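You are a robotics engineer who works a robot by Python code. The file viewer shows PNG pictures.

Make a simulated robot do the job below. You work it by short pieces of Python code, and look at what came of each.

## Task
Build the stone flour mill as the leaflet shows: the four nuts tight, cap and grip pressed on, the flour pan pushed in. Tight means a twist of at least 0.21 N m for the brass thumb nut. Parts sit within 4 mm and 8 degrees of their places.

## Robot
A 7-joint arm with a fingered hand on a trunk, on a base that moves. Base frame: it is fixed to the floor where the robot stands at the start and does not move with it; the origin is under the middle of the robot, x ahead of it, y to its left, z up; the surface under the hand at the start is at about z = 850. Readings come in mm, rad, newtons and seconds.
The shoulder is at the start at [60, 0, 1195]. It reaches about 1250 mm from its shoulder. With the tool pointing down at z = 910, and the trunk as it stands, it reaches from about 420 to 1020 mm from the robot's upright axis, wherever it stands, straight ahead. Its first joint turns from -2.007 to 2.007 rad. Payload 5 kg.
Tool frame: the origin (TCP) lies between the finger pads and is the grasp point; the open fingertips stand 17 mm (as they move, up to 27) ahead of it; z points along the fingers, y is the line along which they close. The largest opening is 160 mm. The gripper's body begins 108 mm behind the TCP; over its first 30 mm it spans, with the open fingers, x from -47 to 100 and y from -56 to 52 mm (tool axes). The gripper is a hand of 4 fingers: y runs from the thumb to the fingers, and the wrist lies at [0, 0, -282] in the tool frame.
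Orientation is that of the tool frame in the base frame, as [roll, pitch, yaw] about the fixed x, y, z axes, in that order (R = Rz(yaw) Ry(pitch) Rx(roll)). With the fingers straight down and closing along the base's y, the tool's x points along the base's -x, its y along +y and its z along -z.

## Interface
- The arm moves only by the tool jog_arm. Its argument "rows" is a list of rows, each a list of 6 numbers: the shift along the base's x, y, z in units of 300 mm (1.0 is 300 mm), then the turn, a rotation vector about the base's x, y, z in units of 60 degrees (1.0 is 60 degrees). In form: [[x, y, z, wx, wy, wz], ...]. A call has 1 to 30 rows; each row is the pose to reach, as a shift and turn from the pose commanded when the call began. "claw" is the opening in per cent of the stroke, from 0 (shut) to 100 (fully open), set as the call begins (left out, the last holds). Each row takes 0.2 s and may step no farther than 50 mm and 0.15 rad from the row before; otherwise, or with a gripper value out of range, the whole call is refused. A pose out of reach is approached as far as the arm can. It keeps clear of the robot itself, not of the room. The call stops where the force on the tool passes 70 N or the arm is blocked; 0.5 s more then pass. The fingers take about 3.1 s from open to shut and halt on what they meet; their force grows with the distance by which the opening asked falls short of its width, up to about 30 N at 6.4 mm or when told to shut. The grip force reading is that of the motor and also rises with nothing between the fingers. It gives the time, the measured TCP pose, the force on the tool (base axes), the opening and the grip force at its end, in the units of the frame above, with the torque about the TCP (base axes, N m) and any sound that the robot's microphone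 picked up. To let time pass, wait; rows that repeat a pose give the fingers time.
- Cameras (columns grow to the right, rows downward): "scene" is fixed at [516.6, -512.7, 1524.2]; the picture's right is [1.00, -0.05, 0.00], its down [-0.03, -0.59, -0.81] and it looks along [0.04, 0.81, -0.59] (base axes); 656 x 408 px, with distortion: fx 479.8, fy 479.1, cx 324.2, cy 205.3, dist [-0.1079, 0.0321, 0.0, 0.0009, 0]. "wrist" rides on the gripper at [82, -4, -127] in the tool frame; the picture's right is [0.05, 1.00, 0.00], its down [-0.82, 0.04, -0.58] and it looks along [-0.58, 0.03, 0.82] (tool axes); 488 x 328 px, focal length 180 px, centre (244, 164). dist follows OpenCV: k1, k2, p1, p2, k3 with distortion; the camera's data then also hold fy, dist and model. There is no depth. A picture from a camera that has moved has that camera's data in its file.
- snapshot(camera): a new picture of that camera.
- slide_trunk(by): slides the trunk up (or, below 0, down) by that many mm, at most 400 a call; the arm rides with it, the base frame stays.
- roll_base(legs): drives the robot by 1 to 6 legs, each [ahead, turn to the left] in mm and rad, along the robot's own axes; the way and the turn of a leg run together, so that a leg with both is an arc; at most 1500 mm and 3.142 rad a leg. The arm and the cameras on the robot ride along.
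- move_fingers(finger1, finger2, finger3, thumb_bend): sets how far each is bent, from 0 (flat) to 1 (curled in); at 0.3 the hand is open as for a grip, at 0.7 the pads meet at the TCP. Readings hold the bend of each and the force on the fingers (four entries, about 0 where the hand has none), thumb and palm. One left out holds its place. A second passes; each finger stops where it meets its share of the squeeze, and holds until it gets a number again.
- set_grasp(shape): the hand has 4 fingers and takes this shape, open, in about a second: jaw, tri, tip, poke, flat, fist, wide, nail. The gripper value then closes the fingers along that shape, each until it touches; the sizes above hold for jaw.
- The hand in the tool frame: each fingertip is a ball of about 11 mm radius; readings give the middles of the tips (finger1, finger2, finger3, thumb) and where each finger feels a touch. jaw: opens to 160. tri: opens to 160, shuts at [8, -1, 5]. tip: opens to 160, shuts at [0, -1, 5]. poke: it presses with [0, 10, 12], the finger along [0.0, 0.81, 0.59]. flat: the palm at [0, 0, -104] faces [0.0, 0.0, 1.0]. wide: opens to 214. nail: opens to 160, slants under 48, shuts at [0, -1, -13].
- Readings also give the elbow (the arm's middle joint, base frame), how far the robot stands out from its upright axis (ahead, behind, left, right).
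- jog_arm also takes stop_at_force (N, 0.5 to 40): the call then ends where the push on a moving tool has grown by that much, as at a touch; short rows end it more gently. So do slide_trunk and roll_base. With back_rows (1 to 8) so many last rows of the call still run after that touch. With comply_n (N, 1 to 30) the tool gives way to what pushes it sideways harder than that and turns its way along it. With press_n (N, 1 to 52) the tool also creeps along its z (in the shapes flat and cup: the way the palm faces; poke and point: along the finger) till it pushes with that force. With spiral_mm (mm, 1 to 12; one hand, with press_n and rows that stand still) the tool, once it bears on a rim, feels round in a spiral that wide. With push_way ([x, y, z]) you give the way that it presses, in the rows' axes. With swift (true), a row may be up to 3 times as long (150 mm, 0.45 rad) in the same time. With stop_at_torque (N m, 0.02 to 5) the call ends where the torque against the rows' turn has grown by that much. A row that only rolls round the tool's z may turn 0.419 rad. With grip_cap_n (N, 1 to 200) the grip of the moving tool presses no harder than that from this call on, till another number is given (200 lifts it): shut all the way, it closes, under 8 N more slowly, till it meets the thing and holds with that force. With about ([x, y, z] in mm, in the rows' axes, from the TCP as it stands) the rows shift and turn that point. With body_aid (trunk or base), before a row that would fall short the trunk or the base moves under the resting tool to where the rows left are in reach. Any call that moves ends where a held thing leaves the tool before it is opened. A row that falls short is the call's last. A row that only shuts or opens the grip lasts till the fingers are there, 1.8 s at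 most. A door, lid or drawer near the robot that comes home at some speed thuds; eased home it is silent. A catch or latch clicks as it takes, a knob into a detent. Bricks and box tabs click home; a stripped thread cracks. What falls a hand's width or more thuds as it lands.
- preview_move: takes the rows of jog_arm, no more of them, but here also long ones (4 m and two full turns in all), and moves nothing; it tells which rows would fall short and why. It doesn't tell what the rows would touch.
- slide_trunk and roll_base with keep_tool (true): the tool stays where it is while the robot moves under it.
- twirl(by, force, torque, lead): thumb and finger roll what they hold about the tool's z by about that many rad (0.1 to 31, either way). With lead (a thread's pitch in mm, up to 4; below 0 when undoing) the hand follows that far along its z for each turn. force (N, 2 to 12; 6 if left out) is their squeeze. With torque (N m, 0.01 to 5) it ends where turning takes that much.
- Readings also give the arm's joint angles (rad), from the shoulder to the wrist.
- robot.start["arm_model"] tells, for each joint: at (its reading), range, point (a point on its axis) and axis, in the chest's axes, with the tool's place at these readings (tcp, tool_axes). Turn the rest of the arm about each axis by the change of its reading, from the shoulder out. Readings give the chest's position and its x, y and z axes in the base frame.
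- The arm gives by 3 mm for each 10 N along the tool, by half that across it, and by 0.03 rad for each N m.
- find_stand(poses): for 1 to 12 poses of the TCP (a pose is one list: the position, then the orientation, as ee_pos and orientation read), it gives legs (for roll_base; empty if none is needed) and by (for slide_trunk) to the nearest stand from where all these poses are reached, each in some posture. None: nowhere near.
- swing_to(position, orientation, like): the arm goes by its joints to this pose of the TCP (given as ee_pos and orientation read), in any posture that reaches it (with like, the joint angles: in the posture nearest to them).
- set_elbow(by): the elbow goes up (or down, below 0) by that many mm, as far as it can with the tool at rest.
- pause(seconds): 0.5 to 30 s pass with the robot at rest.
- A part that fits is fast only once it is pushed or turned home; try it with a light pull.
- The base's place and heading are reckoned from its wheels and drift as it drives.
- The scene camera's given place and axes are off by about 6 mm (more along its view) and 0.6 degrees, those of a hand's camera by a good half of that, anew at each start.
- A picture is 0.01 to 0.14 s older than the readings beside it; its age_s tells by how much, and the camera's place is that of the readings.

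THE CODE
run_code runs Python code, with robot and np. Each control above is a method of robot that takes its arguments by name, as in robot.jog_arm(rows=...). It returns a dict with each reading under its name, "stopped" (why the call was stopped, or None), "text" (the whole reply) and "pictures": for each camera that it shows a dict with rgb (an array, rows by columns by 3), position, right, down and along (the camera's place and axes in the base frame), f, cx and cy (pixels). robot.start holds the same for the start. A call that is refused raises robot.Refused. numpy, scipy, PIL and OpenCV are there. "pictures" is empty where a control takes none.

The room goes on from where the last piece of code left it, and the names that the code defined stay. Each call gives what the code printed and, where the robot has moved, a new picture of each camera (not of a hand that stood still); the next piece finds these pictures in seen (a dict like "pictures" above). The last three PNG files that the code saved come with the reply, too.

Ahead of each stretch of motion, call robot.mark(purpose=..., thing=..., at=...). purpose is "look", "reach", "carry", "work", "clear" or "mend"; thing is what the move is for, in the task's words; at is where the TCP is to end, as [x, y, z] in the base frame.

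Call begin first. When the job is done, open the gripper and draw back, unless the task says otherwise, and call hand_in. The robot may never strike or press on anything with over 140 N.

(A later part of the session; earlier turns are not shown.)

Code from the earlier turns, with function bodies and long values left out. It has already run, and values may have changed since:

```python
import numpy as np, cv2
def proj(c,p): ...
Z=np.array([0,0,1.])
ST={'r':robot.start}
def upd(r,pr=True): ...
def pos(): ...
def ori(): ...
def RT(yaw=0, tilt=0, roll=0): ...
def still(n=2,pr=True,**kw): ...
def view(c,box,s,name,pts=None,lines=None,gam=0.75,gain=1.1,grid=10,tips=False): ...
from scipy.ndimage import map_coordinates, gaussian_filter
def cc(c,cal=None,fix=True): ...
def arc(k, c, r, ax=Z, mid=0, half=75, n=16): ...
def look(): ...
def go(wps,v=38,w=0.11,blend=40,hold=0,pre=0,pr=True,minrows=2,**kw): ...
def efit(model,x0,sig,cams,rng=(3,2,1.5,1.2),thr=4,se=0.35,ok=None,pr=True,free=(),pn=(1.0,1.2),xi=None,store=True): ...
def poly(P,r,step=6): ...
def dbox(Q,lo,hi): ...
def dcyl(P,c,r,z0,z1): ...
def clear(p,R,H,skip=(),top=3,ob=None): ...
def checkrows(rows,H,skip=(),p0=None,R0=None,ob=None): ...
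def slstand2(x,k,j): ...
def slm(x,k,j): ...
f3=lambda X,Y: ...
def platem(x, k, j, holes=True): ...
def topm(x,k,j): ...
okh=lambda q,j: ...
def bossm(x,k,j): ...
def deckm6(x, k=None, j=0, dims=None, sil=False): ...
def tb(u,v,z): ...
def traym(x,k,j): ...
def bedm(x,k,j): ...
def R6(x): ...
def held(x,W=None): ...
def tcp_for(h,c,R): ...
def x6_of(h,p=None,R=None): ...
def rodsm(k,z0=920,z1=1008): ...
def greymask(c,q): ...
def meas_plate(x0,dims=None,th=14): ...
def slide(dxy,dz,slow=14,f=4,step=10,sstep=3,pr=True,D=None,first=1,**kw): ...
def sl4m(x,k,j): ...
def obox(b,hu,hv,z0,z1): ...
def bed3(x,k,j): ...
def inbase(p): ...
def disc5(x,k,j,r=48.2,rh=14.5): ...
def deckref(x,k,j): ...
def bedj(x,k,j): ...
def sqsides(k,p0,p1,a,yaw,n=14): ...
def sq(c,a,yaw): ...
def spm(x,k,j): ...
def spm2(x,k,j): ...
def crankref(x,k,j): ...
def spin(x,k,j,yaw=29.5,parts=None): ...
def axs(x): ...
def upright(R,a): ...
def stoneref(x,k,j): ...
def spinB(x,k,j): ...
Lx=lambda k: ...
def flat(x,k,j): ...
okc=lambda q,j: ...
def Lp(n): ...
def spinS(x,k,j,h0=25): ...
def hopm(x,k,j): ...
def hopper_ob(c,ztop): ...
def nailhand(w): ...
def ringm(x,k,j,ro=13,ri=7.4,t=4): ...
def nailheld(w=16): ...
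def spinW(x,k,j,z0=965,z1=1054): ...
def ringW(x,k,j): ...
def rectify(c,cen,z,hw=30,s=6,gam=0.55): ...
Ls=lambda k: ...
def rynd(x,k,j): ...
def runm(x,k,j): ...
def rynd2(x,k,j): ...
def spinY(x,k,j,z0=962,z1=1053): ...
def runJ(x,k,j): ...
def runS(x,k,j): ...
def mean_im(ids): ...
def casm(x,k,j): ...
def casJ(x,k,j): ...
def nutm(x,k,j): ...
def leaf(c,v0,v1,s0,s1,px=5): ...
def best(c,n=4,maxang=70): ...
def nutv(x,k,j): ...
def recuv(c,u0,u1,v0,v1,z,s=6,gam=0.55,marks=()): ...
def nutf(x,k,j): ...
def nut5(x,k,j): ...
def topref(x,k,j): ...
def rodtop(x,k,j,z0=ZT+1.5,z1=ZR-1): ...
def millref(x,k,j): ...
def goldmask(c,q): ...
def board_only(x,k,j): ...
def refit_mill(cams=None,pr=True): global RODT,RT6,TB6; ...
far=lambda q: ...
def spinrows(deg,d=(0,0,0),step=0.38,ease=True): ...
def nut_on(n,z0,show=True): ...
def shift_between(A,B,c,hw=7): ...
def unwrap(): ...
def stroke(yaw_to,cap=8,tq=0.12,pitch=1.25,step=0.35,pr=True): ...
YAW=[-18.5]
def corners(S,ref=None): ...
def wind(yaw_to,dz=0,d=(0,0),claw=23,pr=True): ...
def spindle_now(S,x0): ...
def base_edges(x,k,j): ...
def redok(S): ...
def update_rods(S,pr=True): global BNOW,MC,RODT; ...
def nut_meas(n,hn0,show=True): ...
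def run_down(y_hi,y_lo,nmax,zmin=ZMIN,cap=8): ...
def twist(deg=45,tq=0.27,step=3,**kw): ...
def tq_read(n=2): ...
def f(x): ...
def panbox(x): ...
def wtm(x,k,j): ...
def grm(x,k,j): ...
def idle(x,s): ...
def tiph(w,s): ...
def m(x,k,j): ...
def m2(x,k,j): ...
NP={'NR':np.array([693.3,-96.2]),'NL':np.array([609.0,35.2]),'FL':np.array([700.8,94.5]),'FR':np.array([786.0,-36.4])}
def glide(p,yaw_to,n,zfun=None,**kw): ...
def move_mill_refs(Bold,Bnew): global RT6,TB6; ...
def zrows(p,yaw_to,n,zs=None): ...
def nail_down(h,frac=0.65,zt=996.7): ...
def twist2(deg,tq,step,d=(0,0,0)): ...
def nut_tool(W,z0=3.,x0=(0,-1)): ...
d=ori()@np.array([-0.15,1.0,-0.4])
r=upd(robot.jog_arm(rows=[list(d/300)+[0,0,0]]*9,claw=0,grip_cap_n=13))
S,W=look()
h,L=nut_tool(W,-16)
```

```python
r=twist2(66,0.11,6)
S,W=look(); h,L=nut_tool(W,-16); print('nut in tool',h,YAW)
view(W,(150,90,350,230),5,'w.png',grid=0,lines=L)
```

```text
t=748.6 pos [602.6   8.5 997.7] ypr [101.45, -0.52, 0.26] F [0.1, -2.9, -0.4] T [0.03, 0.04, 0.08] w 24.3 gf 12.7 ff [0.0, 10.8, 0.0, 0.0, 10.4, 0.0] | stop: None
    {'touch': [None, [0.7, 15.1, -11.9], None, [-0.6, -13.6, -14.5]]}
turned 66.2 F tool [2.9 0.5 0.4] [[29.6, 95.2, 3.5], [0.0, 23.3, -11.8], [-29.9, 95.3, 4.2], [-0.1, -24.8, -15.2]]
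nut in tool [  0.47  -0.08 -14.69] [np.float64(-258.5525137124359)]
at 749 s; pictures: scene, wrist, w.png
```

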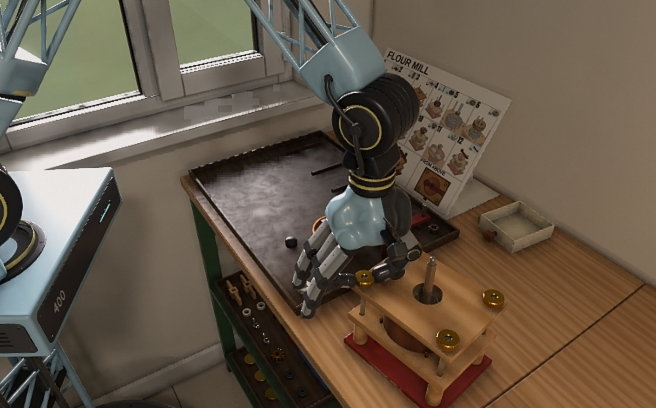

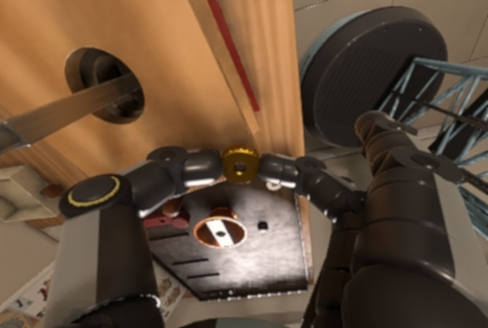

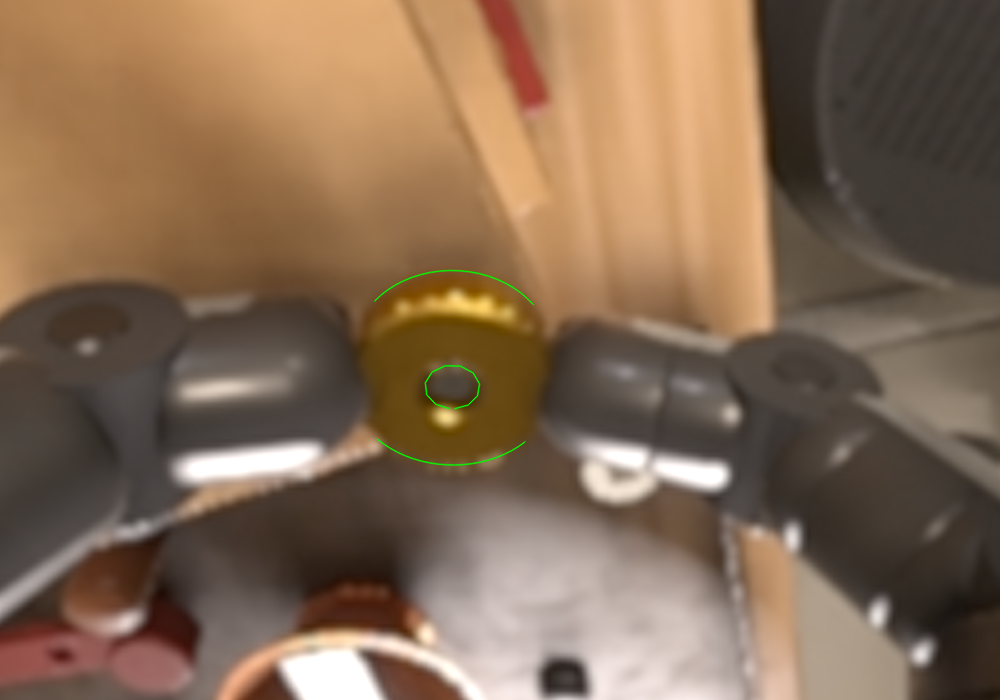

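```python
def nwind(yaw_to,dz=0.3):
    rows=[[0]*6]*3+[r_[:3]+[0,0,r_[5]] for r_ in spinrows(yaw_to-YAW[0],(0,0,dz),step=0.3)]
    r=upd(robot.jog_arm(rows=rows,claw=24)); YAW[0]=yaw_to; unwrap(); return r
r=nwind(-188)
S,W=look(); h,L=nut_tool(W,-15.5); print('nut in tool',h,YAW)
def npinch(h,cap=13,zt=-15.6,n=9):
    d=ori()@np.array([h[0]*0.5,(h[1]+0.3)*0.55,np.clip((h[2]-zt)*0.7,-0.8,1.2)])
    r=upd(robot.jog_arm(rows=[list(d/300)+[0,0,0]]*n,claw=0,grip_cap_n=cap)); print(r['wrist_force'])
    S,W=look(); h,L=nut_tool(W,-15.6); print('nut in tool',h,r['fingertips']); view(W,(150,90,350,230),5,'w.png',grid=0,lines=L); return h
if abs(h[0])<2.5 and abs(h[1])<3: h=npinch(h)
```

```text
t=752.0 pos [601.    7.5 997.2] ypr [172.27, -0.29, 0.38] F [-0.4, 0.4, 0.3] T [-0.05, -0.01, -0.01] w 38.8 gf 0.0 ff [0.0, 0.1, 0.0, 0.0, 0.0, 0.1] | stop: None
nut in tool [ -2.95   0.83 -15.01] [np.float64(-187.73493023426613)]
at 752 s; pictures: scene, wrist
```

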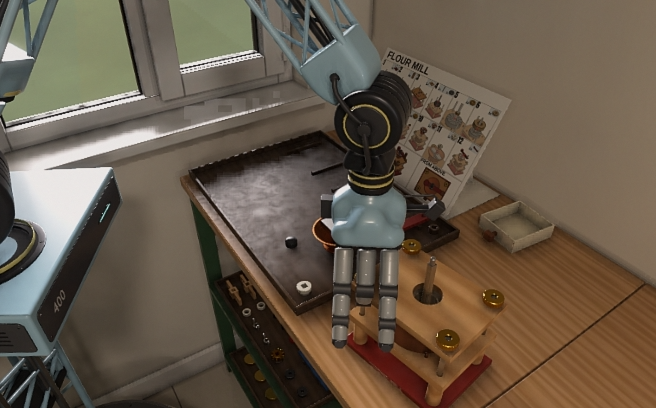

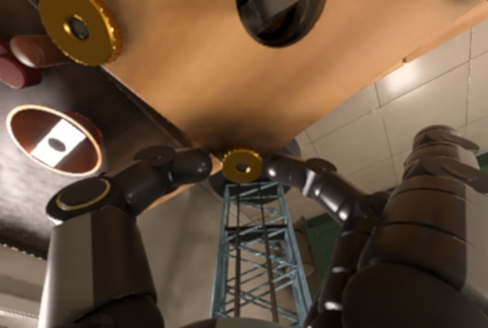

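```python
def nut_tool(W,z0=3.,x0=(0,-1)):
    W.pop('fix',None); im=W['rgb'].astype(float); k=cc(W)
    def m(x,k,j):
        c=W['tcp']+W['R']@np.array(x[:3]); return [arc(k,c,15.15,Z,180,48,20),arc(k,c-Z*7.6,15.15,Z,0,50,20),arc(k,c,4.0,Z,0,175,12)]
    # coarse search on a "goldness" picture, then the edge fit on that picture
    g=np.clip((im[...,1]-im[...,2])/(im[...,1]+6)*255,0,255); Wg=dict(W); Wg['rgb']=np.repeat(g[...,None],3,2).astype(np.float32)
    best=None
    for dx in np.arange(-4,4.1,1):
        for dy in np.arange(-4,4.1,1):
            c=W['tcp']+W['R']@np.array([x0[0]+dx,x0[1]+dy,z0])
            f=lambda P:map_coordinates(g,proj(k,P)[:,::-1].T,order=1).mean()
            sc=f(arc(k,c,13.8,Z,180,50,20))-f(arc(k,c,16.5,Z,180,50,20))+f(arc(k,c-Z*7.6,13.8,Z,0,50,20))-f(arc(k,c-Z*7.6,16.5,Z,0,50,20))
            if best is None or sc>best[0]: best=(sc,x0[0]+dx,x0[1]+dy)
    h=efit(m,[best[1],best[2],z0],[1.5,1.5,1.0],[W],rng=(1.5,1.2),pr=False); return h,m(h,cc(W),0)
h,L=nut_tool(W,-15.8); print(h)
view(W,(150,90,350,230),5,'w.png',grid=0,lines=L)
```

```text
[  1.54   0.83 -16.16]
at 752 s; pictures: w.png
```

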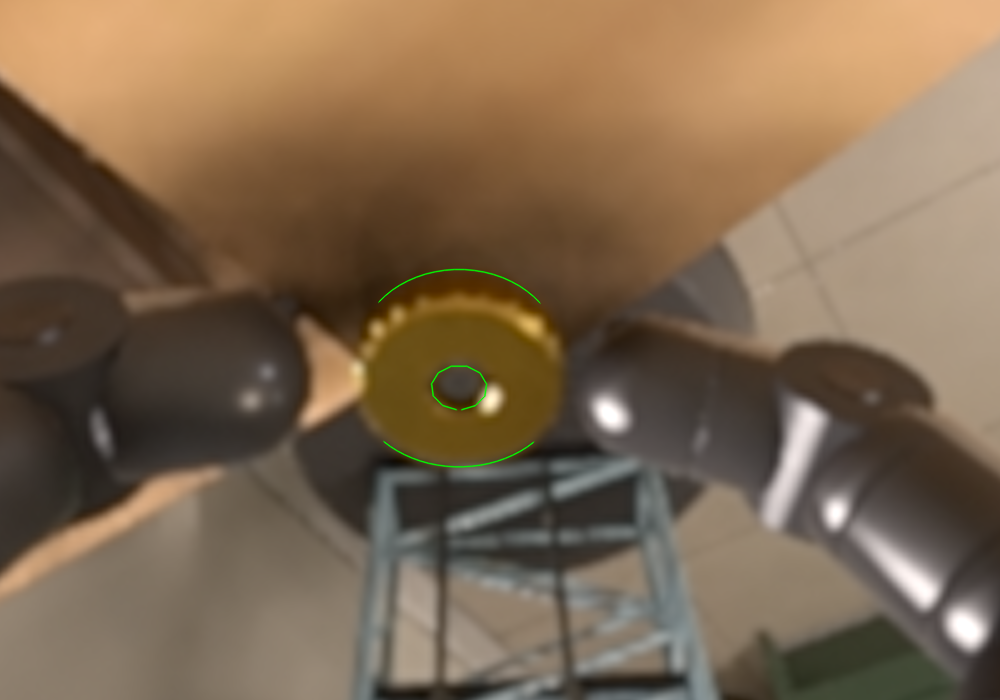

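```python
h=npinch(h,zt=-16.1)
if abs(h[0])<1.3:
    r=twist2(48,0.11,6)
    S,W=look(); h,L=nut_tool(W,-15.6); print('nut in tool',h,YAW)
    view(W,(150,90,350,230),5,'w.png',grid=0,lines=L)
```

```text
t=754.7 pos [602.1   6.7 997.2] ypr [172.09, -0.34, 0.38] F [-1.04, -2.69, -0.04] T [0.03, -0.01, -0.04] w 24.5 gf 13.1 ff [0.0, 11.7, 0.0, 0.0, 8.8, 0.0] | stop: None
    {'touch': [None, [2.6, 14.7, -12.6], None, [0.2, -15.6, -14.2]]}
[-1.2, -2.2, 0.5]
nut in tool [  1.16  -1.42 -15.97] [[30.0, 94.3, 3.4], [0.0, 21.9, -12.1], [-30.0, 105.8, -0.2], [0.2, -25.2, -15.4]]
t=756.6 pos [602.7   5.7 996.6] ypr [141.67, 0.17, 0.49] F [-2.0, -1.2, 0.0] T [-0.02, 0.01, 0.09] w 23.9 gf 13.0 ff [0.0, 11.4, 0.0, 0.1, 9.6, 0.0] | stop: stopped in row 6: the torque grew by the amount asked; the commanded pose is now the measured one
    {'touch': [None, [-0.7, 14.3, -12.1], None, [0.3, -14.6, -15.4]]}
turned 30.4 F tool [-0.8  2.2  0. ] [[30.0, 94.3, 3.4], [0.0, 21.9, -12.1], [-30.0, 105.8, -0.2], [0.2, -25.2, -15.4]]
nut in tool [ -1.26  -1.58 -15.27] [np.float64(-218.33087649425204)]
at 757 s; pictures: scene, wrist, w.png
```

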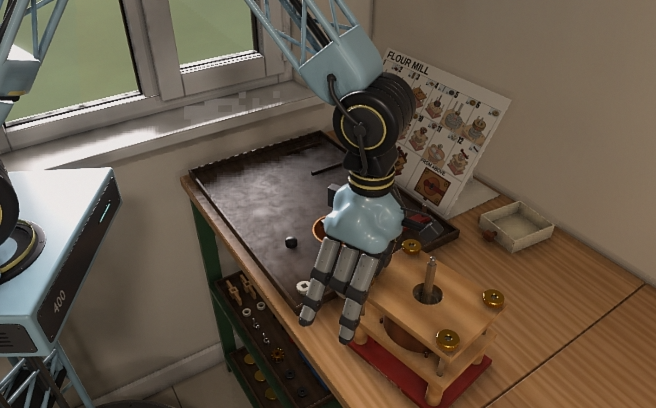

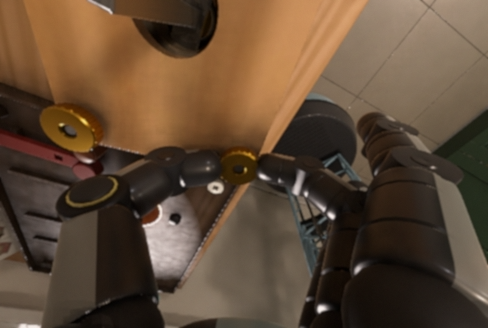

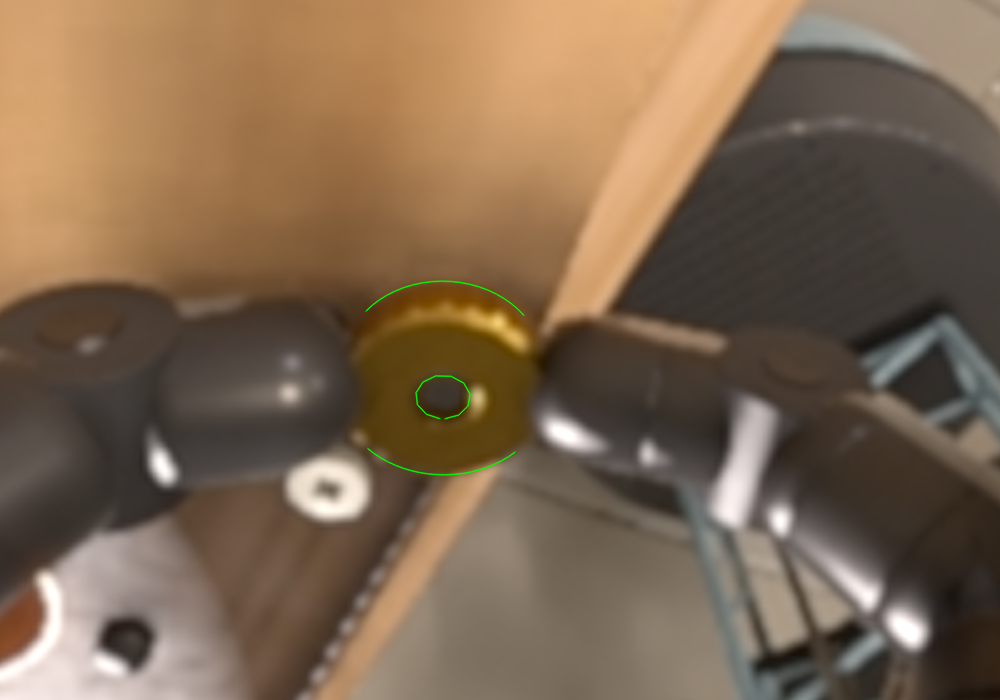

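```python
d=ori()@np.array([-0.6,0.2,0.9])
r=upd(robot.jog_arm(rows=[list(d/300)+[0,0,0]]*3,claw=0,grip_cap_n=27)); Ft=ori().T@np.array(r['wrist_force']); print(Ft,r['fingertips'])
if abs(Ft[0])>5: r=still(3,claw=24)
S,W=look(); h,L=nut_tool(W,-15.8); print('nut in tool',h)
if abs(h[0])<1.3 and r['grip_force']>20:
    r=twist2(20,0.2,4)
    S,W=look(); h,L=nut_tool(W,-15.8); print('nut in tool',h,YAW)
view(W,(150,90,350,230),5,'w.png',grid=0,lines=L)
```

```text
t=757.4 pos [602.2   5.5 996.3] ypr [141.67, 0.06, 0.61] F [1.0, -1.51, -0.01] T [-0.02, -0.02, 0.07] w 22.9 gf 26.1 ff [0.0, 23.9, 0.0, 0.0, 23.6, 0.0] | stop: None
    {'touch': [None, [-0.2, 13.5, -13.0], None, [0.0, -15.4, -14.7]]}
[1.95 0.37 0.31] [[30.0, 94.3, 3.4], [0.2, 20.8, -12.4], [-29.9, 107.7, -0.9], [0.2, -25.2, -15.4]]
nut in tool [ -0.88  -2.19 -15.36]
t=758.8 pos [601.7   6.7 995.8] ypr [121.67, 0.11, 0.66] F [-0.9, -0.7, 5.1] T [-0.02, -0.02, 0.25] w 23.2 gf 27.1 ff [0.0, 25.9, 0.0, 0.1, 25.7, 0.0] | stop: None
    {'touch': [None, [-0.4, 13.5, -13.0], None, [2.2, -14.9, -15.4]]}
turned 20.0 F tool [ 0.1  1.2 -5.1] [[30.0, 94.3, 3.4], [0.2, 20.8, -12.4], [-30.1, 107.8, -0.7], [0.2, -25.2, -15.4]]
nut in tool [ -0.95  -1.67 -15.1 ] [np.float64(-238.32710354431777)]
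at 759 s; pictures: scene, wrist, w.png
```

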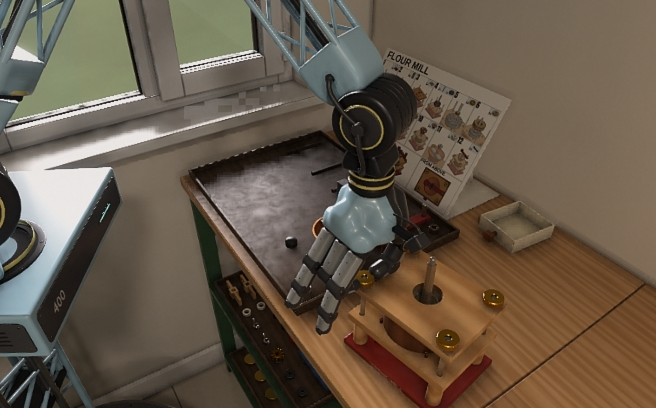

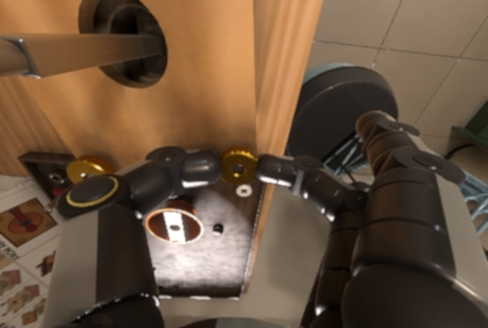

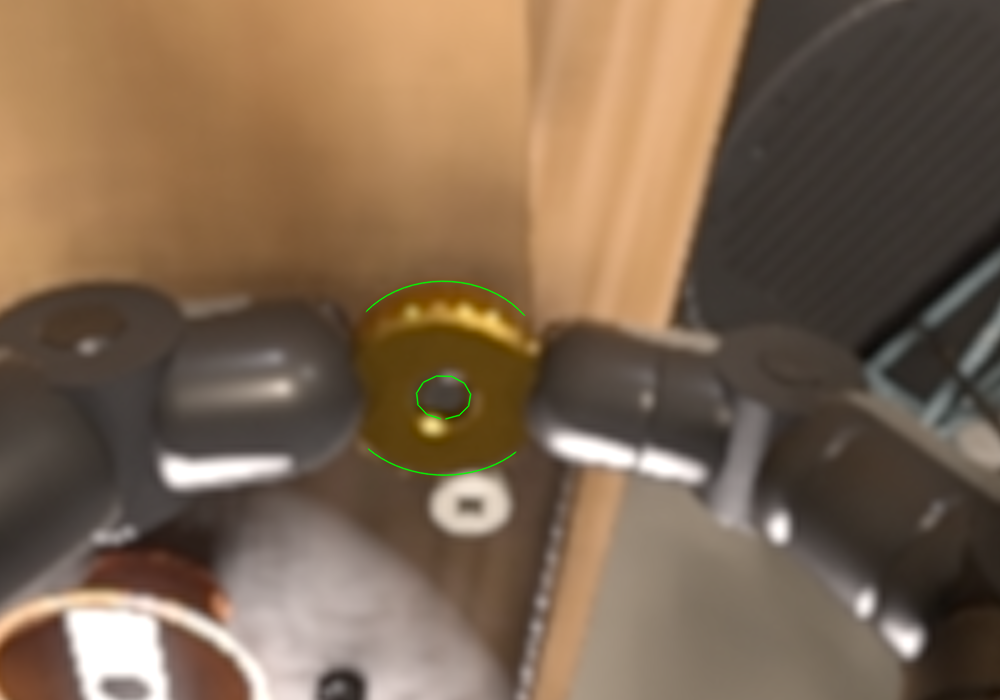

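```python
r=twist2(10,0.12,2.5,d=(-0.2,0,-0.4))
S,W=look(); h,L=nut_tool(W,-15.8); print('nut in tool',h,YAW)
view(W,(150,90,350,230),5,'w.png',grid=0,lines=L)
```

```text
t=759.9 pos [601.5   6.7 996.1] ypr [111.76, 0.52, 0.66] F [-0.4, -2.0, 0.7] T [-0.01, -0.03, 0.26] w 22.8 gf 27.3 ff [0.0, 26.4, 0.1, 0.0, 25.6, 0.1] | stop: None
    {'touch': [None, [-0.5, 14.6, -12.5], None, [1.3, -15.4, -15.0]]}
turned 9.9 F tool [ 1.7  1.1 -0.7] [[30.0, 94.3, 3.4], [0.2, 20.8, -12.4], [-30.1, 107.8, -0.7], [0.2, -25.2, -15.4]]
nut in tool [ -1.01  -1.27 -14.65] [np.float64(-248.23927340008106)]
at 760 s; pictures: scene, wrist, w.png
```

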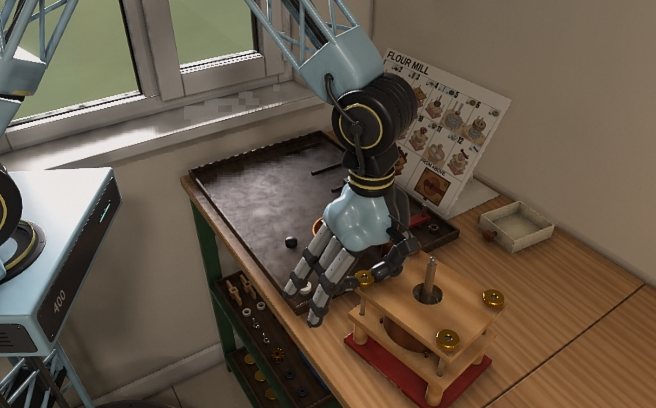

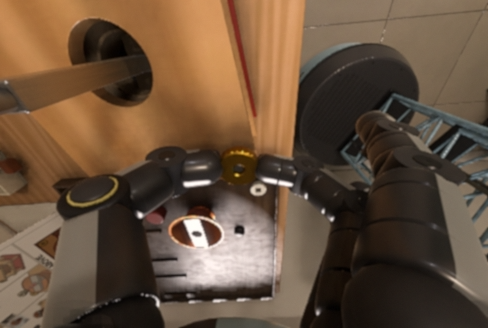

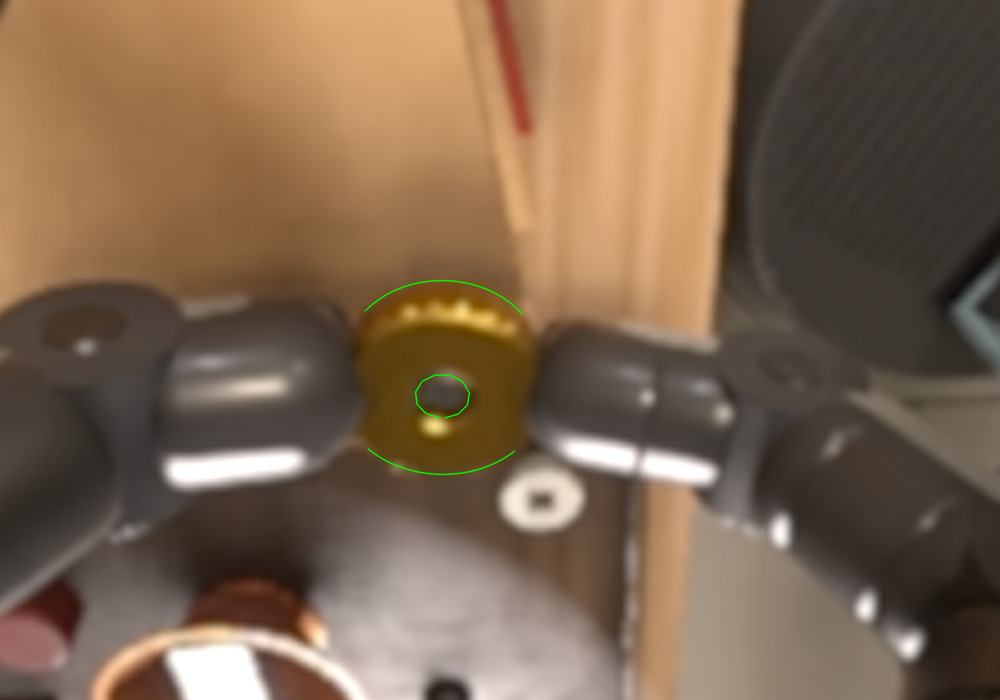

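```python
r=twist2(10,0.10,2.5,d=(0,0,0.2))
S,W=look(); h,L=nut_tool(W,-15.8); print('nut in tool',h,YAW)
view(W,(150,90,350,230),5,'w.png',grid=0,lines=L)
```

```text
t=761.0 pos [601.5   6.8 995.9] ypr [101.85, 0.57, 0.32] F [-0.3, -0.4, 1.7] T [-0.01, 0.0, 0.35] w 22.8 gf 26.3 ff [0.0, 27.1, 0.0, 0.0, 26.4, 0.1] | stop: None
    {'touch': [None, [-1.0, 13.8, -13.3], None, [1.3, -14.6, -14.8]]}
turned 9.9 F tool [ 0.3  0.4 -1.7] [[30.0, 94.3, 3.4], [0.2, 20.8, -12.4], [-30.1, 107.8, -0.7], [0.2, -25.2, -15.4]]
nut in tool [ -0.74  -1.07 -14.97] [np.float64(-258.15144325584436)]
at 761 s; pictures: scene, wrist, w.png
```

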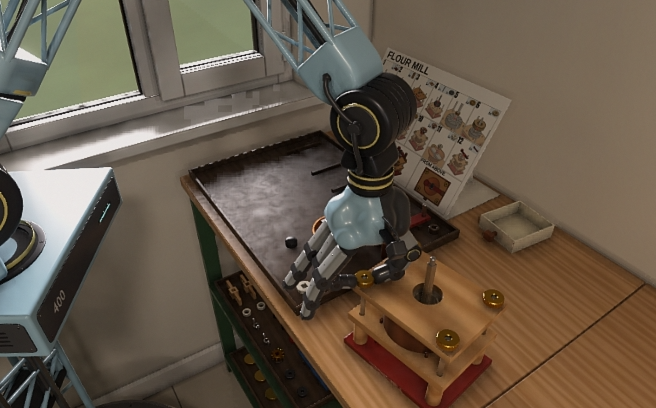

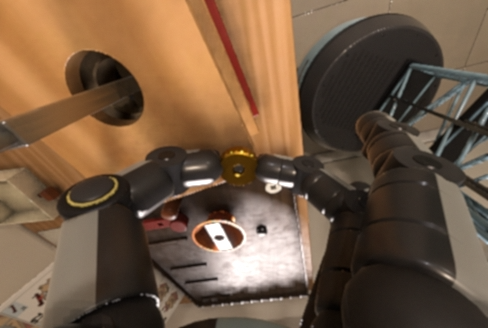

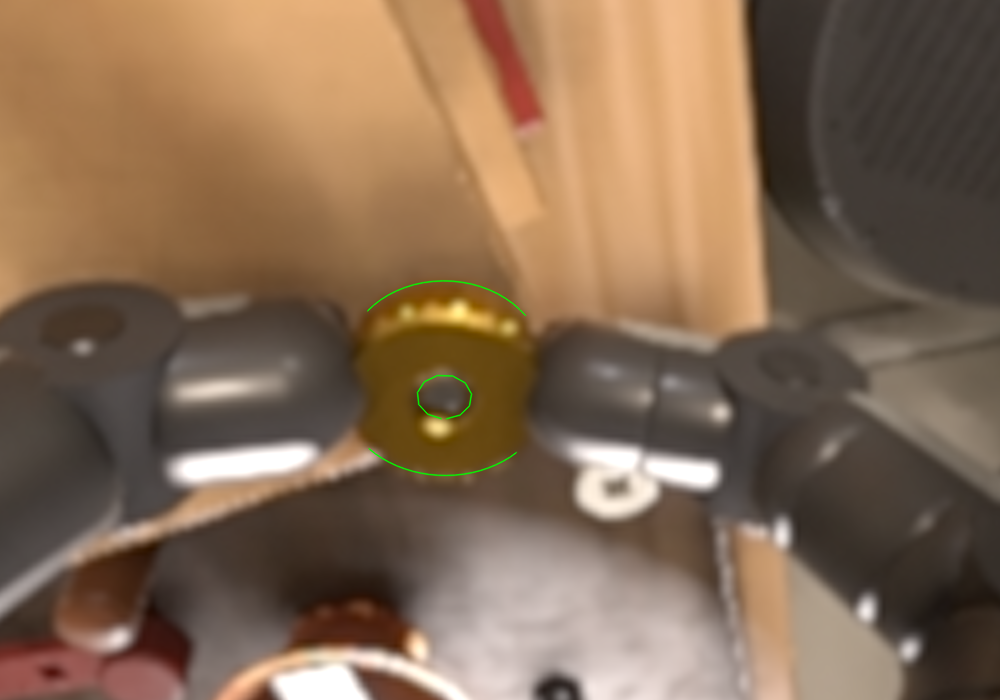

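```python
def yrows(wps,v=30,w=0.33,blend=30):
    # waypoints (p, unwrapped yaw): pure turn about the vertical
    p0=pos(); X=[np.r_[0,0,0,0.]]+[np.r_[np.array(p)-p0,np.radians(y-YAW[0])*v/w] for p,y in wps]
    nrm=lambda d:max(np.linalg.norm(d[:3]),abs(d[3])); pts=[X[0]]
    for i in range(1,len(X)-1):
        a,b=X[i-1]-X[i],X[i+1]-X[i]; la,lb=nrm(a),nrm(b); bl=blend[i-1] if hasattr(blend,'__len__') else blend
        A=X[i]+a/la*min(bl,la*(0.5 if i>1 else 0.9)); B=X[i]+b/lb*min(bl,lb*(0.5 if i<len(X)-2 else 0.9))
        for t in np.linspace(0,1,12): pts.append((1-t)**2*A+2*t*(1-t)*X[i]+t*t*B)
    pts=np.array(pts+[X[-1]]); s=np.r_[0,np.cumsum([nrm(d)+1e-9 for d in np.diff(pts,axis=0)])]; n=int(np.ceil(s[-1]/v+2))
    k=np.arange(n)+0.5; sp_=np.minimum(1,np.minimum(k,n-k)/2.0); ss=np.cumsum(sp_)/sp_.sum()*s[-1]
    Q=np.stack([np.interp(ss,s,pts[:,j]) for j in range(4)],1)
    return [[q[0]/300,q[1]/300,q[2]/300,0,0,np.degrees(q[3]*w/v)/60] for q in Q]
def checky(rows,H,skip=(),sub=3):
    R=np.vstack([np.zeros(6),np.array(rows)]); t=np.arange(len(R)); tt=np.linspace(0,len(R)-1,sub*(len(R)-1)+1)
    RR=np.stack([np.interp(tt,t,R[:,j]) for j in range(6)],1); return [(a,round(b/sub,1),c,d) for a,b,c,d in checkrows(RR,H,skip)]
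print([(y,clear(np.r_[NP['FL'],995.8],RT(y),nailhand(39),skip=('nFL','rFL','board','casing'),top=1)[0][:2],clear(np.r_[NP['FL'],995.8],RT(y),np.array(idle(30,1)+idle(-30,1)),top=1)[0][:2]) for y in (-15,-20,-25,-85,-95,-100)])
p0=pos(); pe=np.r_[NP['FL'],1016]
wps=[(p0+[0,0,35],YAW[0]),(np.array([615,45,1092.]),-190),(np.r_[NP['FL'],1095],-50),(pe+[0,0,25],-22),(pe,-22)]
rows=[[0]*6]*3+yrows(wps,blend=[16,40,30,10])
c=checky(rows,nailhand(39),skip=('nFL','nNL','rFL','rNL','board','casing')); print(len(rows),c)
if c[0][0]>10:
    robot.mark(purpose='reach',thing='brass thumb nut',at=[*NP['FL'],996.3])
    r=upd(robot.jog_arm(rows=rows,claw=24)); YAW[0]=-22; unwrap()
    S,W=look(); h,L=nut_tool(W,pos()[2]-1011.8); print(h)
    view(W,(170,90,320,210),6,'w.png',grid=0,lines=L)
```

```text
[(-15, (10.2, 'spindle'), (60.5, 'board')), (-20, (16.4, 'spindle'), (60.1, 'board')), (-25, (23.0, 'spindle'), (59.9, 'board')), (-85, (40.2, 'nNL'), (34.0, 'board')), (-95, (49.9, 'nNL'), (21.8, 'board')), (-100, (47.5, 'nFR'), (14.5, 'board'))]
20 [(18.5, 19.7, 'spindle', [0, -76, -52]), (18.5, 20.0, 'spindle', [0, -76, -52]), (18.6, 19.3, 'spindle', [0, -76, -52])]
Traceback (most recent call last):
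  File "code263", line 23, in <module>
    r=upd(robot.jog_arm(rows=rows,claw=24)); YAW[0]=-22; unwrap()
          ~~~~~~~~~~~~~^^^^^^^^^^^^^^^^^^^
Refused: row 6 steps farther than a row can; nothing moved
at 761 s; pictures: scene, wrist
```

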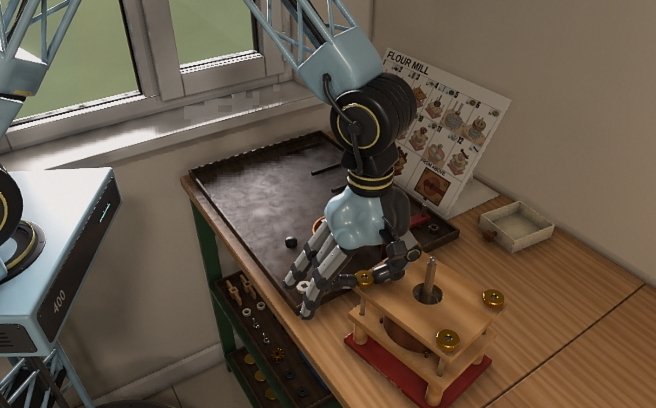

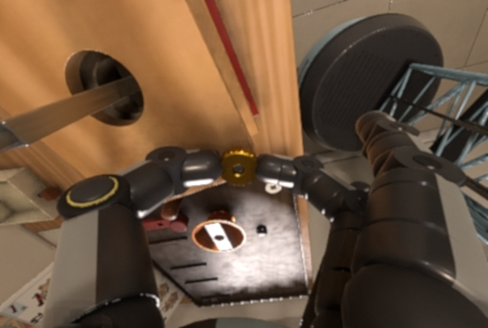

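```python
n=28; t=(np.arange(n)+1)/n; k=np.arange(n)+0.5; sp_=np.minimum(1,np.minimum(k,n-k)/1.0); s=np.cumsum(sp_)/sp_.sum()
yaw_end=-32
sm=lambda x:(lambda y:y*y*(3-2*y))(np.clip(x,0,1))
P=p0[None]+np.c_[np.outer(sm((t-0.15)/0.7),NP['FL']-p0[:2]),sm(t/0.42)*(1090-p0[2])-sm((t-0.8)/0.2)*25]
P[:,:2]+=np.outer(np.sin(np.pi*sm((t-0.15)/0.7)),[-14,18])
rows=[[0]*6]*2+[list((p-p0)/300)+[0,0,(yaw_end-YAW[0])*a/60] for p,a in zip(P,s)]
print(np.abs(np.diff(np.array(rows),axis=0))[:,5].max()*np.radians(60))
c=checky(rows,nailhand(39),skip=('nFL','nNL','rFL','rNL','board','casing')); print(len(rows),c)
if c[0][0]>10:
    r=upd(robot.jog_arm(rows=rows,claw=24)); YAW[0]=yaw_end; unwrap()
    r=go([(pe,RT(-22))],v=14); unwrap()
    S,W=look(); h,L=nut_tool(W,pos()[2]-1011.8); print(h,YAW)
    view(W,(170,90,320,210),6,'w.png',grid=0,lines=L)
```

```text
0.14618841825746778
30 [(21.8, 0.0, 'spindle', [0, -76, -52]), (21.8, 0.3, 'spindle', [0, -76, -52]), (21.8, 0.7, 'spindle', [0, -76, -52])]
t=768.5 pos [ 689.    76.  1065.3] ypr [-32.52, 0.4, 0.26] F [0.3, -0.2, 0.0] T [-0.01, 0.0, -0.03] w 38.5 gf 0.0 ff [0.0, 0.0, 0.0, 0.0, 0.0, 0.0] | stop: None
t=770.0 pos [ 686.8   76.3 1016.6] ypr [-21.98, 0.4, 0.15] F [0.1, -0.1, 0.1] T [-0.02, 0.0, 0.0] w 38.5 gf 0.1 ff [0.1, 0.0, 0.0, 0.0, 0.0, 0.0] | stop: None
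[-3.05 -0.47  4.45] [np.float64(-21.97824010291896)]
at 770 s; pictures: scene, wrist, w.png
```

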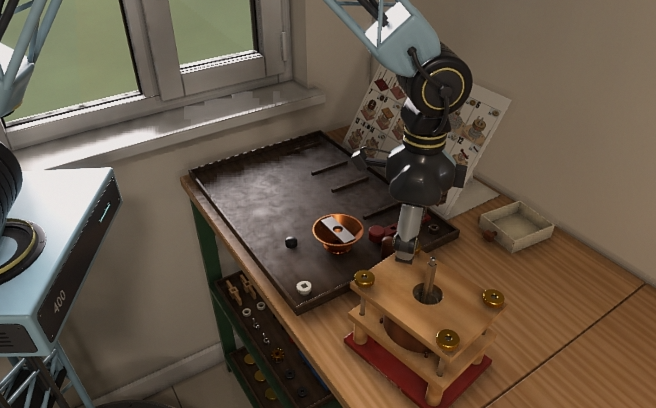

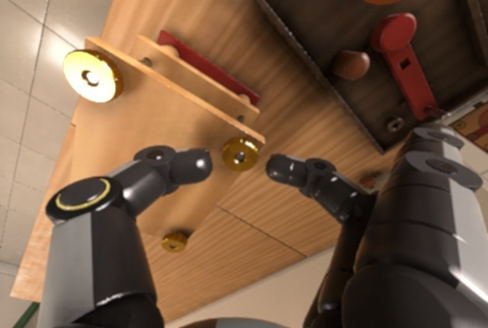

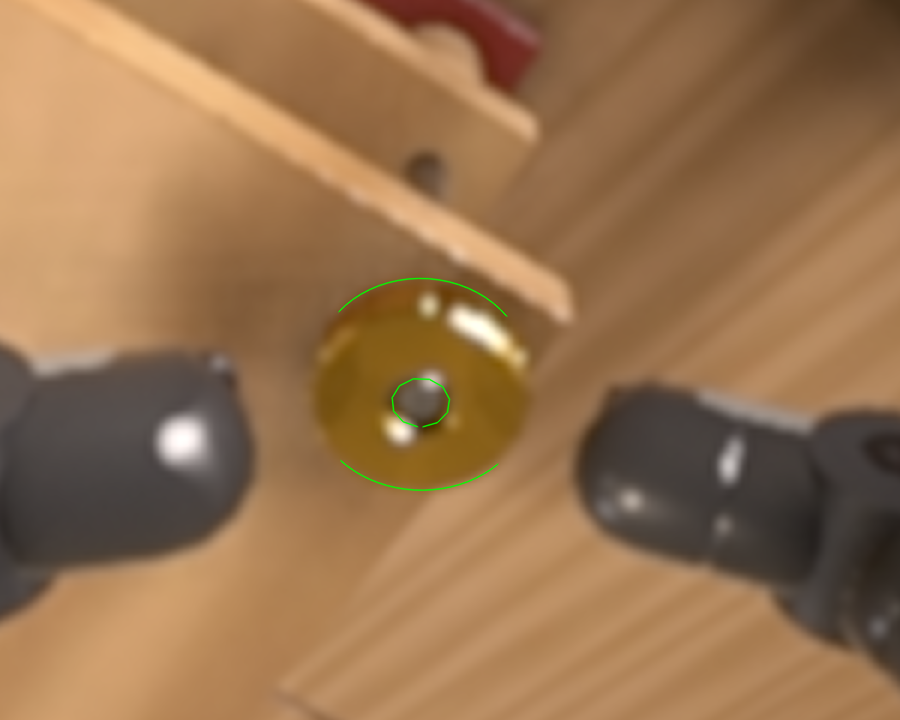

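```python
h=nail_down(h,frac=0.6,zt=997.0)
```

```text
t=771.6 pos [688.1  76.3 996.1] ypr [-21.98, -0.29, -0.15] F [0.1, 0.0, -0.1] T [0.0, 0.0, 0.02] w 38.5 gf 0.0 ff [0.0, 0.0, 0.0, 0.0, 0.0, 0.0] | stop: None
nut in tool [ -0.21  -1.09 -14.83]
at 772 s; pictures: scene, wrist, w.png
```

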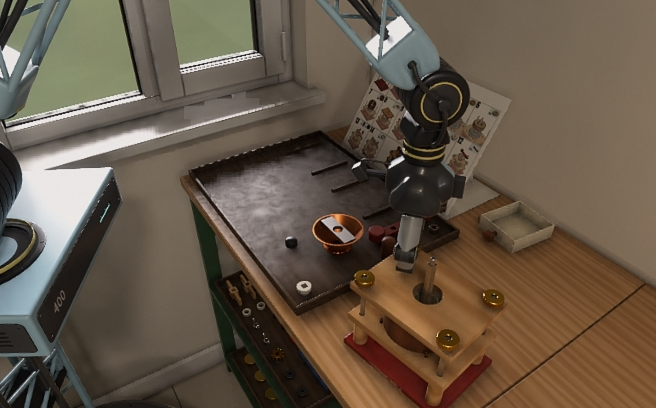

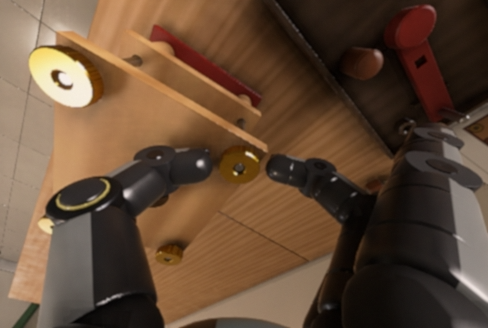

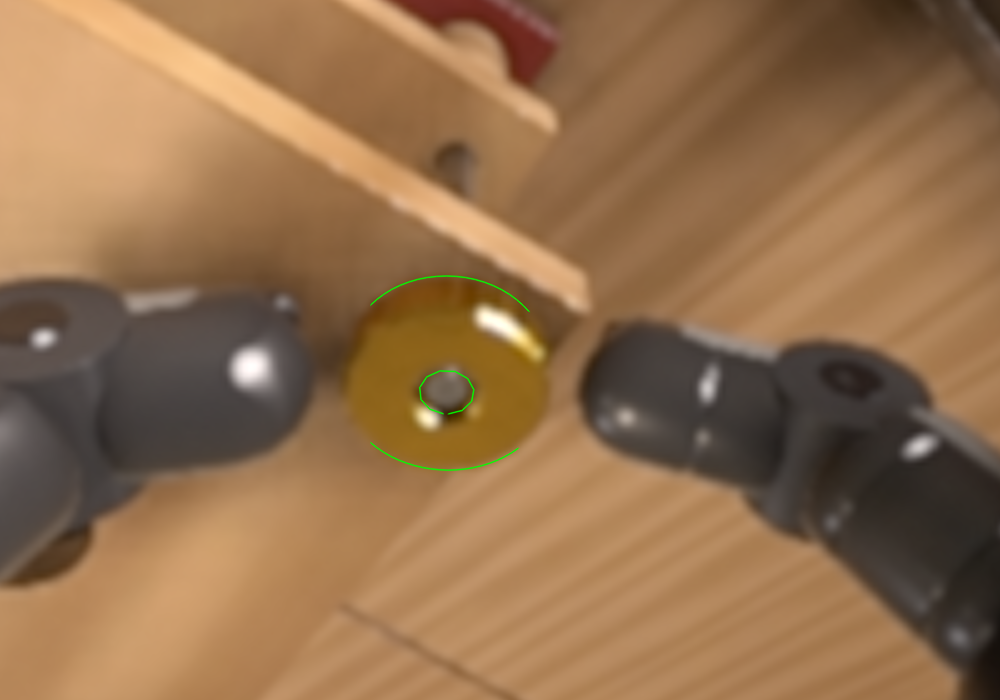

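```python
robot.mark(purpose='work',thing='brass thumb nut',at=list(pos()))
h=npinch(np.array([h[0],h[1]+0.5,h[2]]),zt=-15.6,n=10)
if abs(h[0])<1.0 and ST['r']['grip_force']>5:
    d=ori()@np.array([h[0]*0.4,0,np.clip(h[2]+16.2,0,1.0)])
    r=upd(robot.jog_arm(rows=[list(d/300)+[0,0,0]]*3,claw=0,grip_cap_n=27)); Ft=ori().T@np.array(r['wrist_force']); print(Ft,r['fingertips'])
    if abs(Ft[0])>5: r=still(3,claw=24)
    S,W=look(); h,L=nut_tool(W,-15.8); print('nut in tool',h)
    if abs(h[0])<1.2 and r['grip_force']>20:
        r=twist2(24,0.27,4)
        S,W=look(); h,L=nut_tool(W,-15.8); print('nut in tool',h,YAW)
    view(W,(150,90,350,230),5,'w.png',grid=0,lines=L)
```

```text
t=774.5 pos [688.2  76.7 995.8] ypr [-21.98, -0.29, -0.15] F [0.57, 1.66, 0.06] T [-0.02, 0.03, 0.0] w 24.5 gf 12.9 ff [0.0, 10.6, 0.0, 0.0, 8.7, 0.0] | stop: None
    {'touch': [None, [-0.4, 13.6, -12.2], None, [0.2, -15.2, -14.6]]}
[0.4, 1.4, 0.6]
nut in tool [ -0.13  -1.4  -15.39] [[29.4, 98.2, 4.4], [-0.1, 22.0, -12.7], [-29.4, 94.2, 4.5], [0.4, -25.9, -14.6]]
t=775.3 pos [688.9  76.4 995.8] ypr [-21.98, -0.29, -0.15] F [-0.3, 2.13, 0.7] T [-0.02, -0.02, 0.02] w 23.7 gf 27.1 ff [0.0, 24.7, 0.0, 0.0, 22.7, 0.0] | stop: None
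    {'touch': [None, [0.6, 13.9, -12.8], None, [0.1, -15.2, -14.2]]}
[ 0.87  1.37 -0.81] [[31.0, 95.4, 4.3], [-0.5, 21.4, -12.7], [-29.6, 96.1, 4.6], [0.3, -23.9, -15.0]]
nut in tool [ -0.28  -0.56 -16.15]
t=776.9 pos [690.2  76.1 995.9] ypr [-45.87, -0.29, 0.09] F [2.5, 0.9, -0.2] T [0.01, 0.05, 0.13] w 19.2 gf 27.3 ff [0.1, 23.5, 0.1, 0.0, 20.9, 0.1] | stop: None
    {'touch': [None, [0.1, 14.4, -14.0], None, [0.5, -16.1, -15.0]]}
turned 23.9 F tool [-1.1  2.4  0.2] [[30.1, 94.6, 5.2], [0.6, 18.2, -13.7], [-29.7, 94.9, 4.8], [0.0, -21.9, -15.0]]
nut in tool [ -0.43  -2.15 -16.19] [np.float64(-45.870580159874294)]
at 777 s; pictures: scene, wrist, w.png
```

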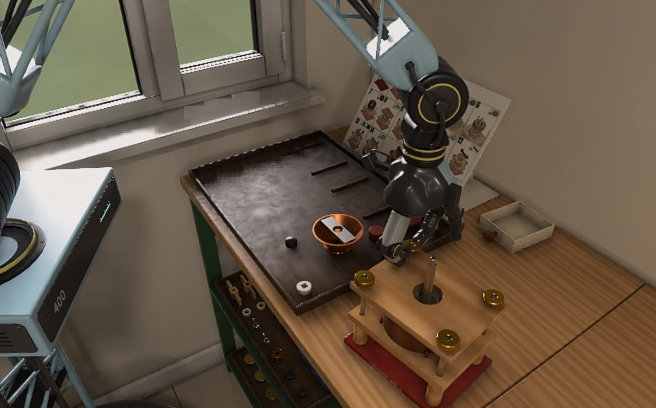

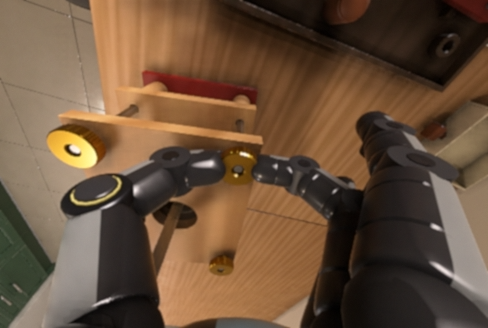

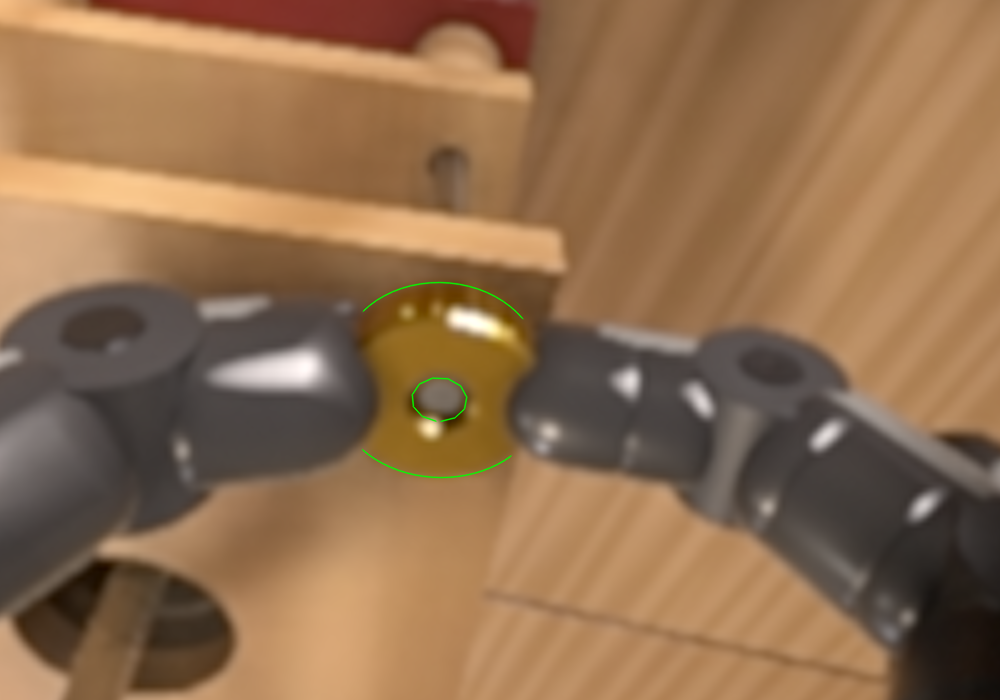

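```python
r=twist2(20,0.2,4,d=(-0.2,0.4,0))
S,W=look(); h,L=nut_tool(W,-15.8); print('nut in tool',h,YAW)
view(W,(150,90,350,230),5,'w.png',grid=0,lines=L)
```

```text
t=778.3 pos [689.9  75.9 995.6] ypr [-65.64, -0.23, 0.03] F [4.8, -0.6, 0.9] T [0.07, 0.05, 0.28] w 19.2 gf 26.7 ff [0.0, 26.2, 0.0, 0.0, 21.6, 0.1] | stop: None
    {'touch': [None, [-1.0, 14.1, -14.4], None, [1.0, -14.2, -15.7]]}
turned 19.8 F tool [-2.5  4.1 -0.9] [[30.1, 94.6, 5.2], [0.6, 18.2, -13.7], [-29.7, 94.9, 4.8], [0.0, -21.9, -15.0]]
nut in tool [ -0.72  -1.7  -16.68] [np.float64(-65.63762409188769)]
at 778 s; pictures: scene, wrist, w.png
```

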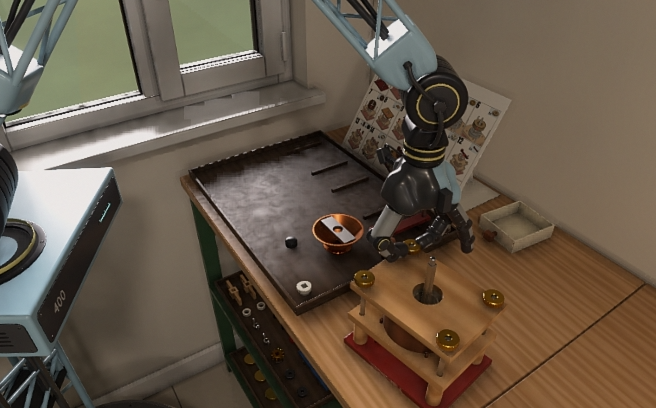

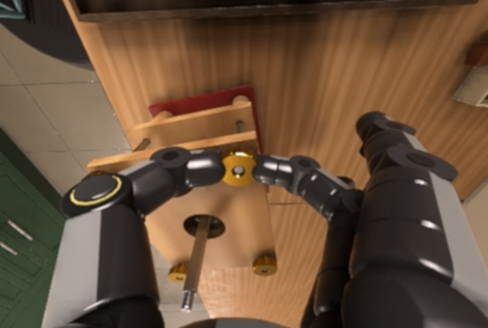

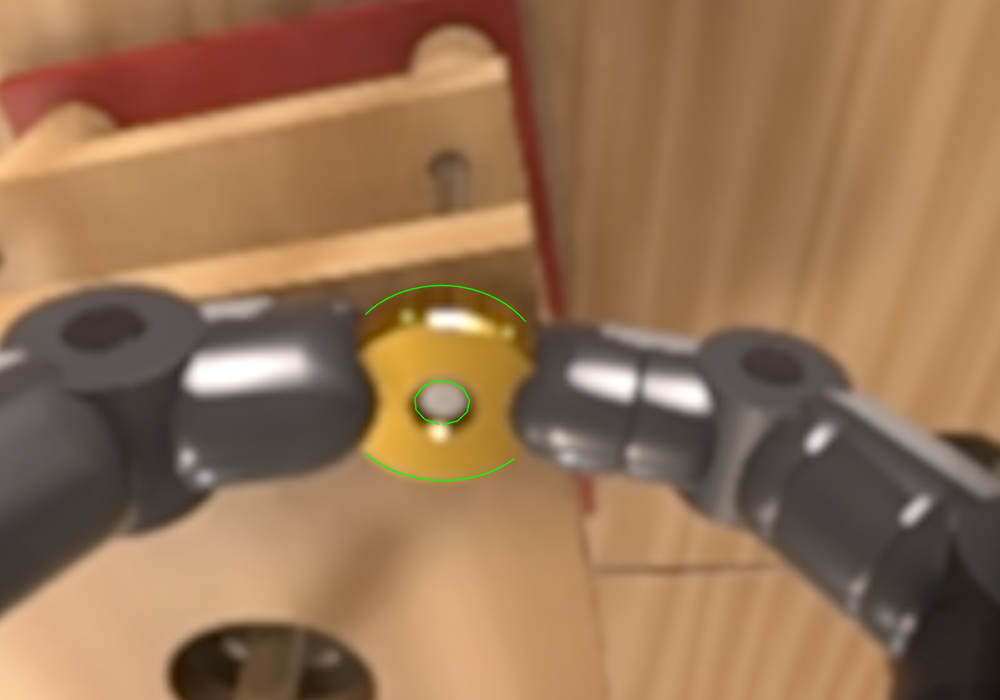

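```python
r=twist2(10,0.10,2.5,d=(-0.4,0.7,0))
S,W=look(); h,L=nut_tool(W,-15.8); print('nut in tool',h,YAW)
view(W,(150,90,350,230),5,'w.png',grid=0,lines=L)
```

```text
t=779.6 pos [690.   75.8 995.1] ypr [-76.01, -0.29, 0.26] F [1.5, 1.3, 0.9] T [0.09, -0.05, 0.11] w 19.2 gf 27.1 ff [0.0, 24.0, 0.0, 0.1, 18.0, 0.1] | stop: None
    {'touch': [None, [-1.3, 14.0, -14.4], None, [1.1, -14.4, -16.4]]}
turned 10.4 F tool [ 0.9  1.8 -0.9] [[30.1, 94.6, 5.2], [0.6, 18.2, -13.7], [-29.7, 94.9, 4.8], [-0.4, -22.4, -16.0]]
nut in tool [  0.31  -1.74 -16.65] [np.float64(-76.00816018375559)]
at 780 s; pictures: scene, wrist, w.png
```

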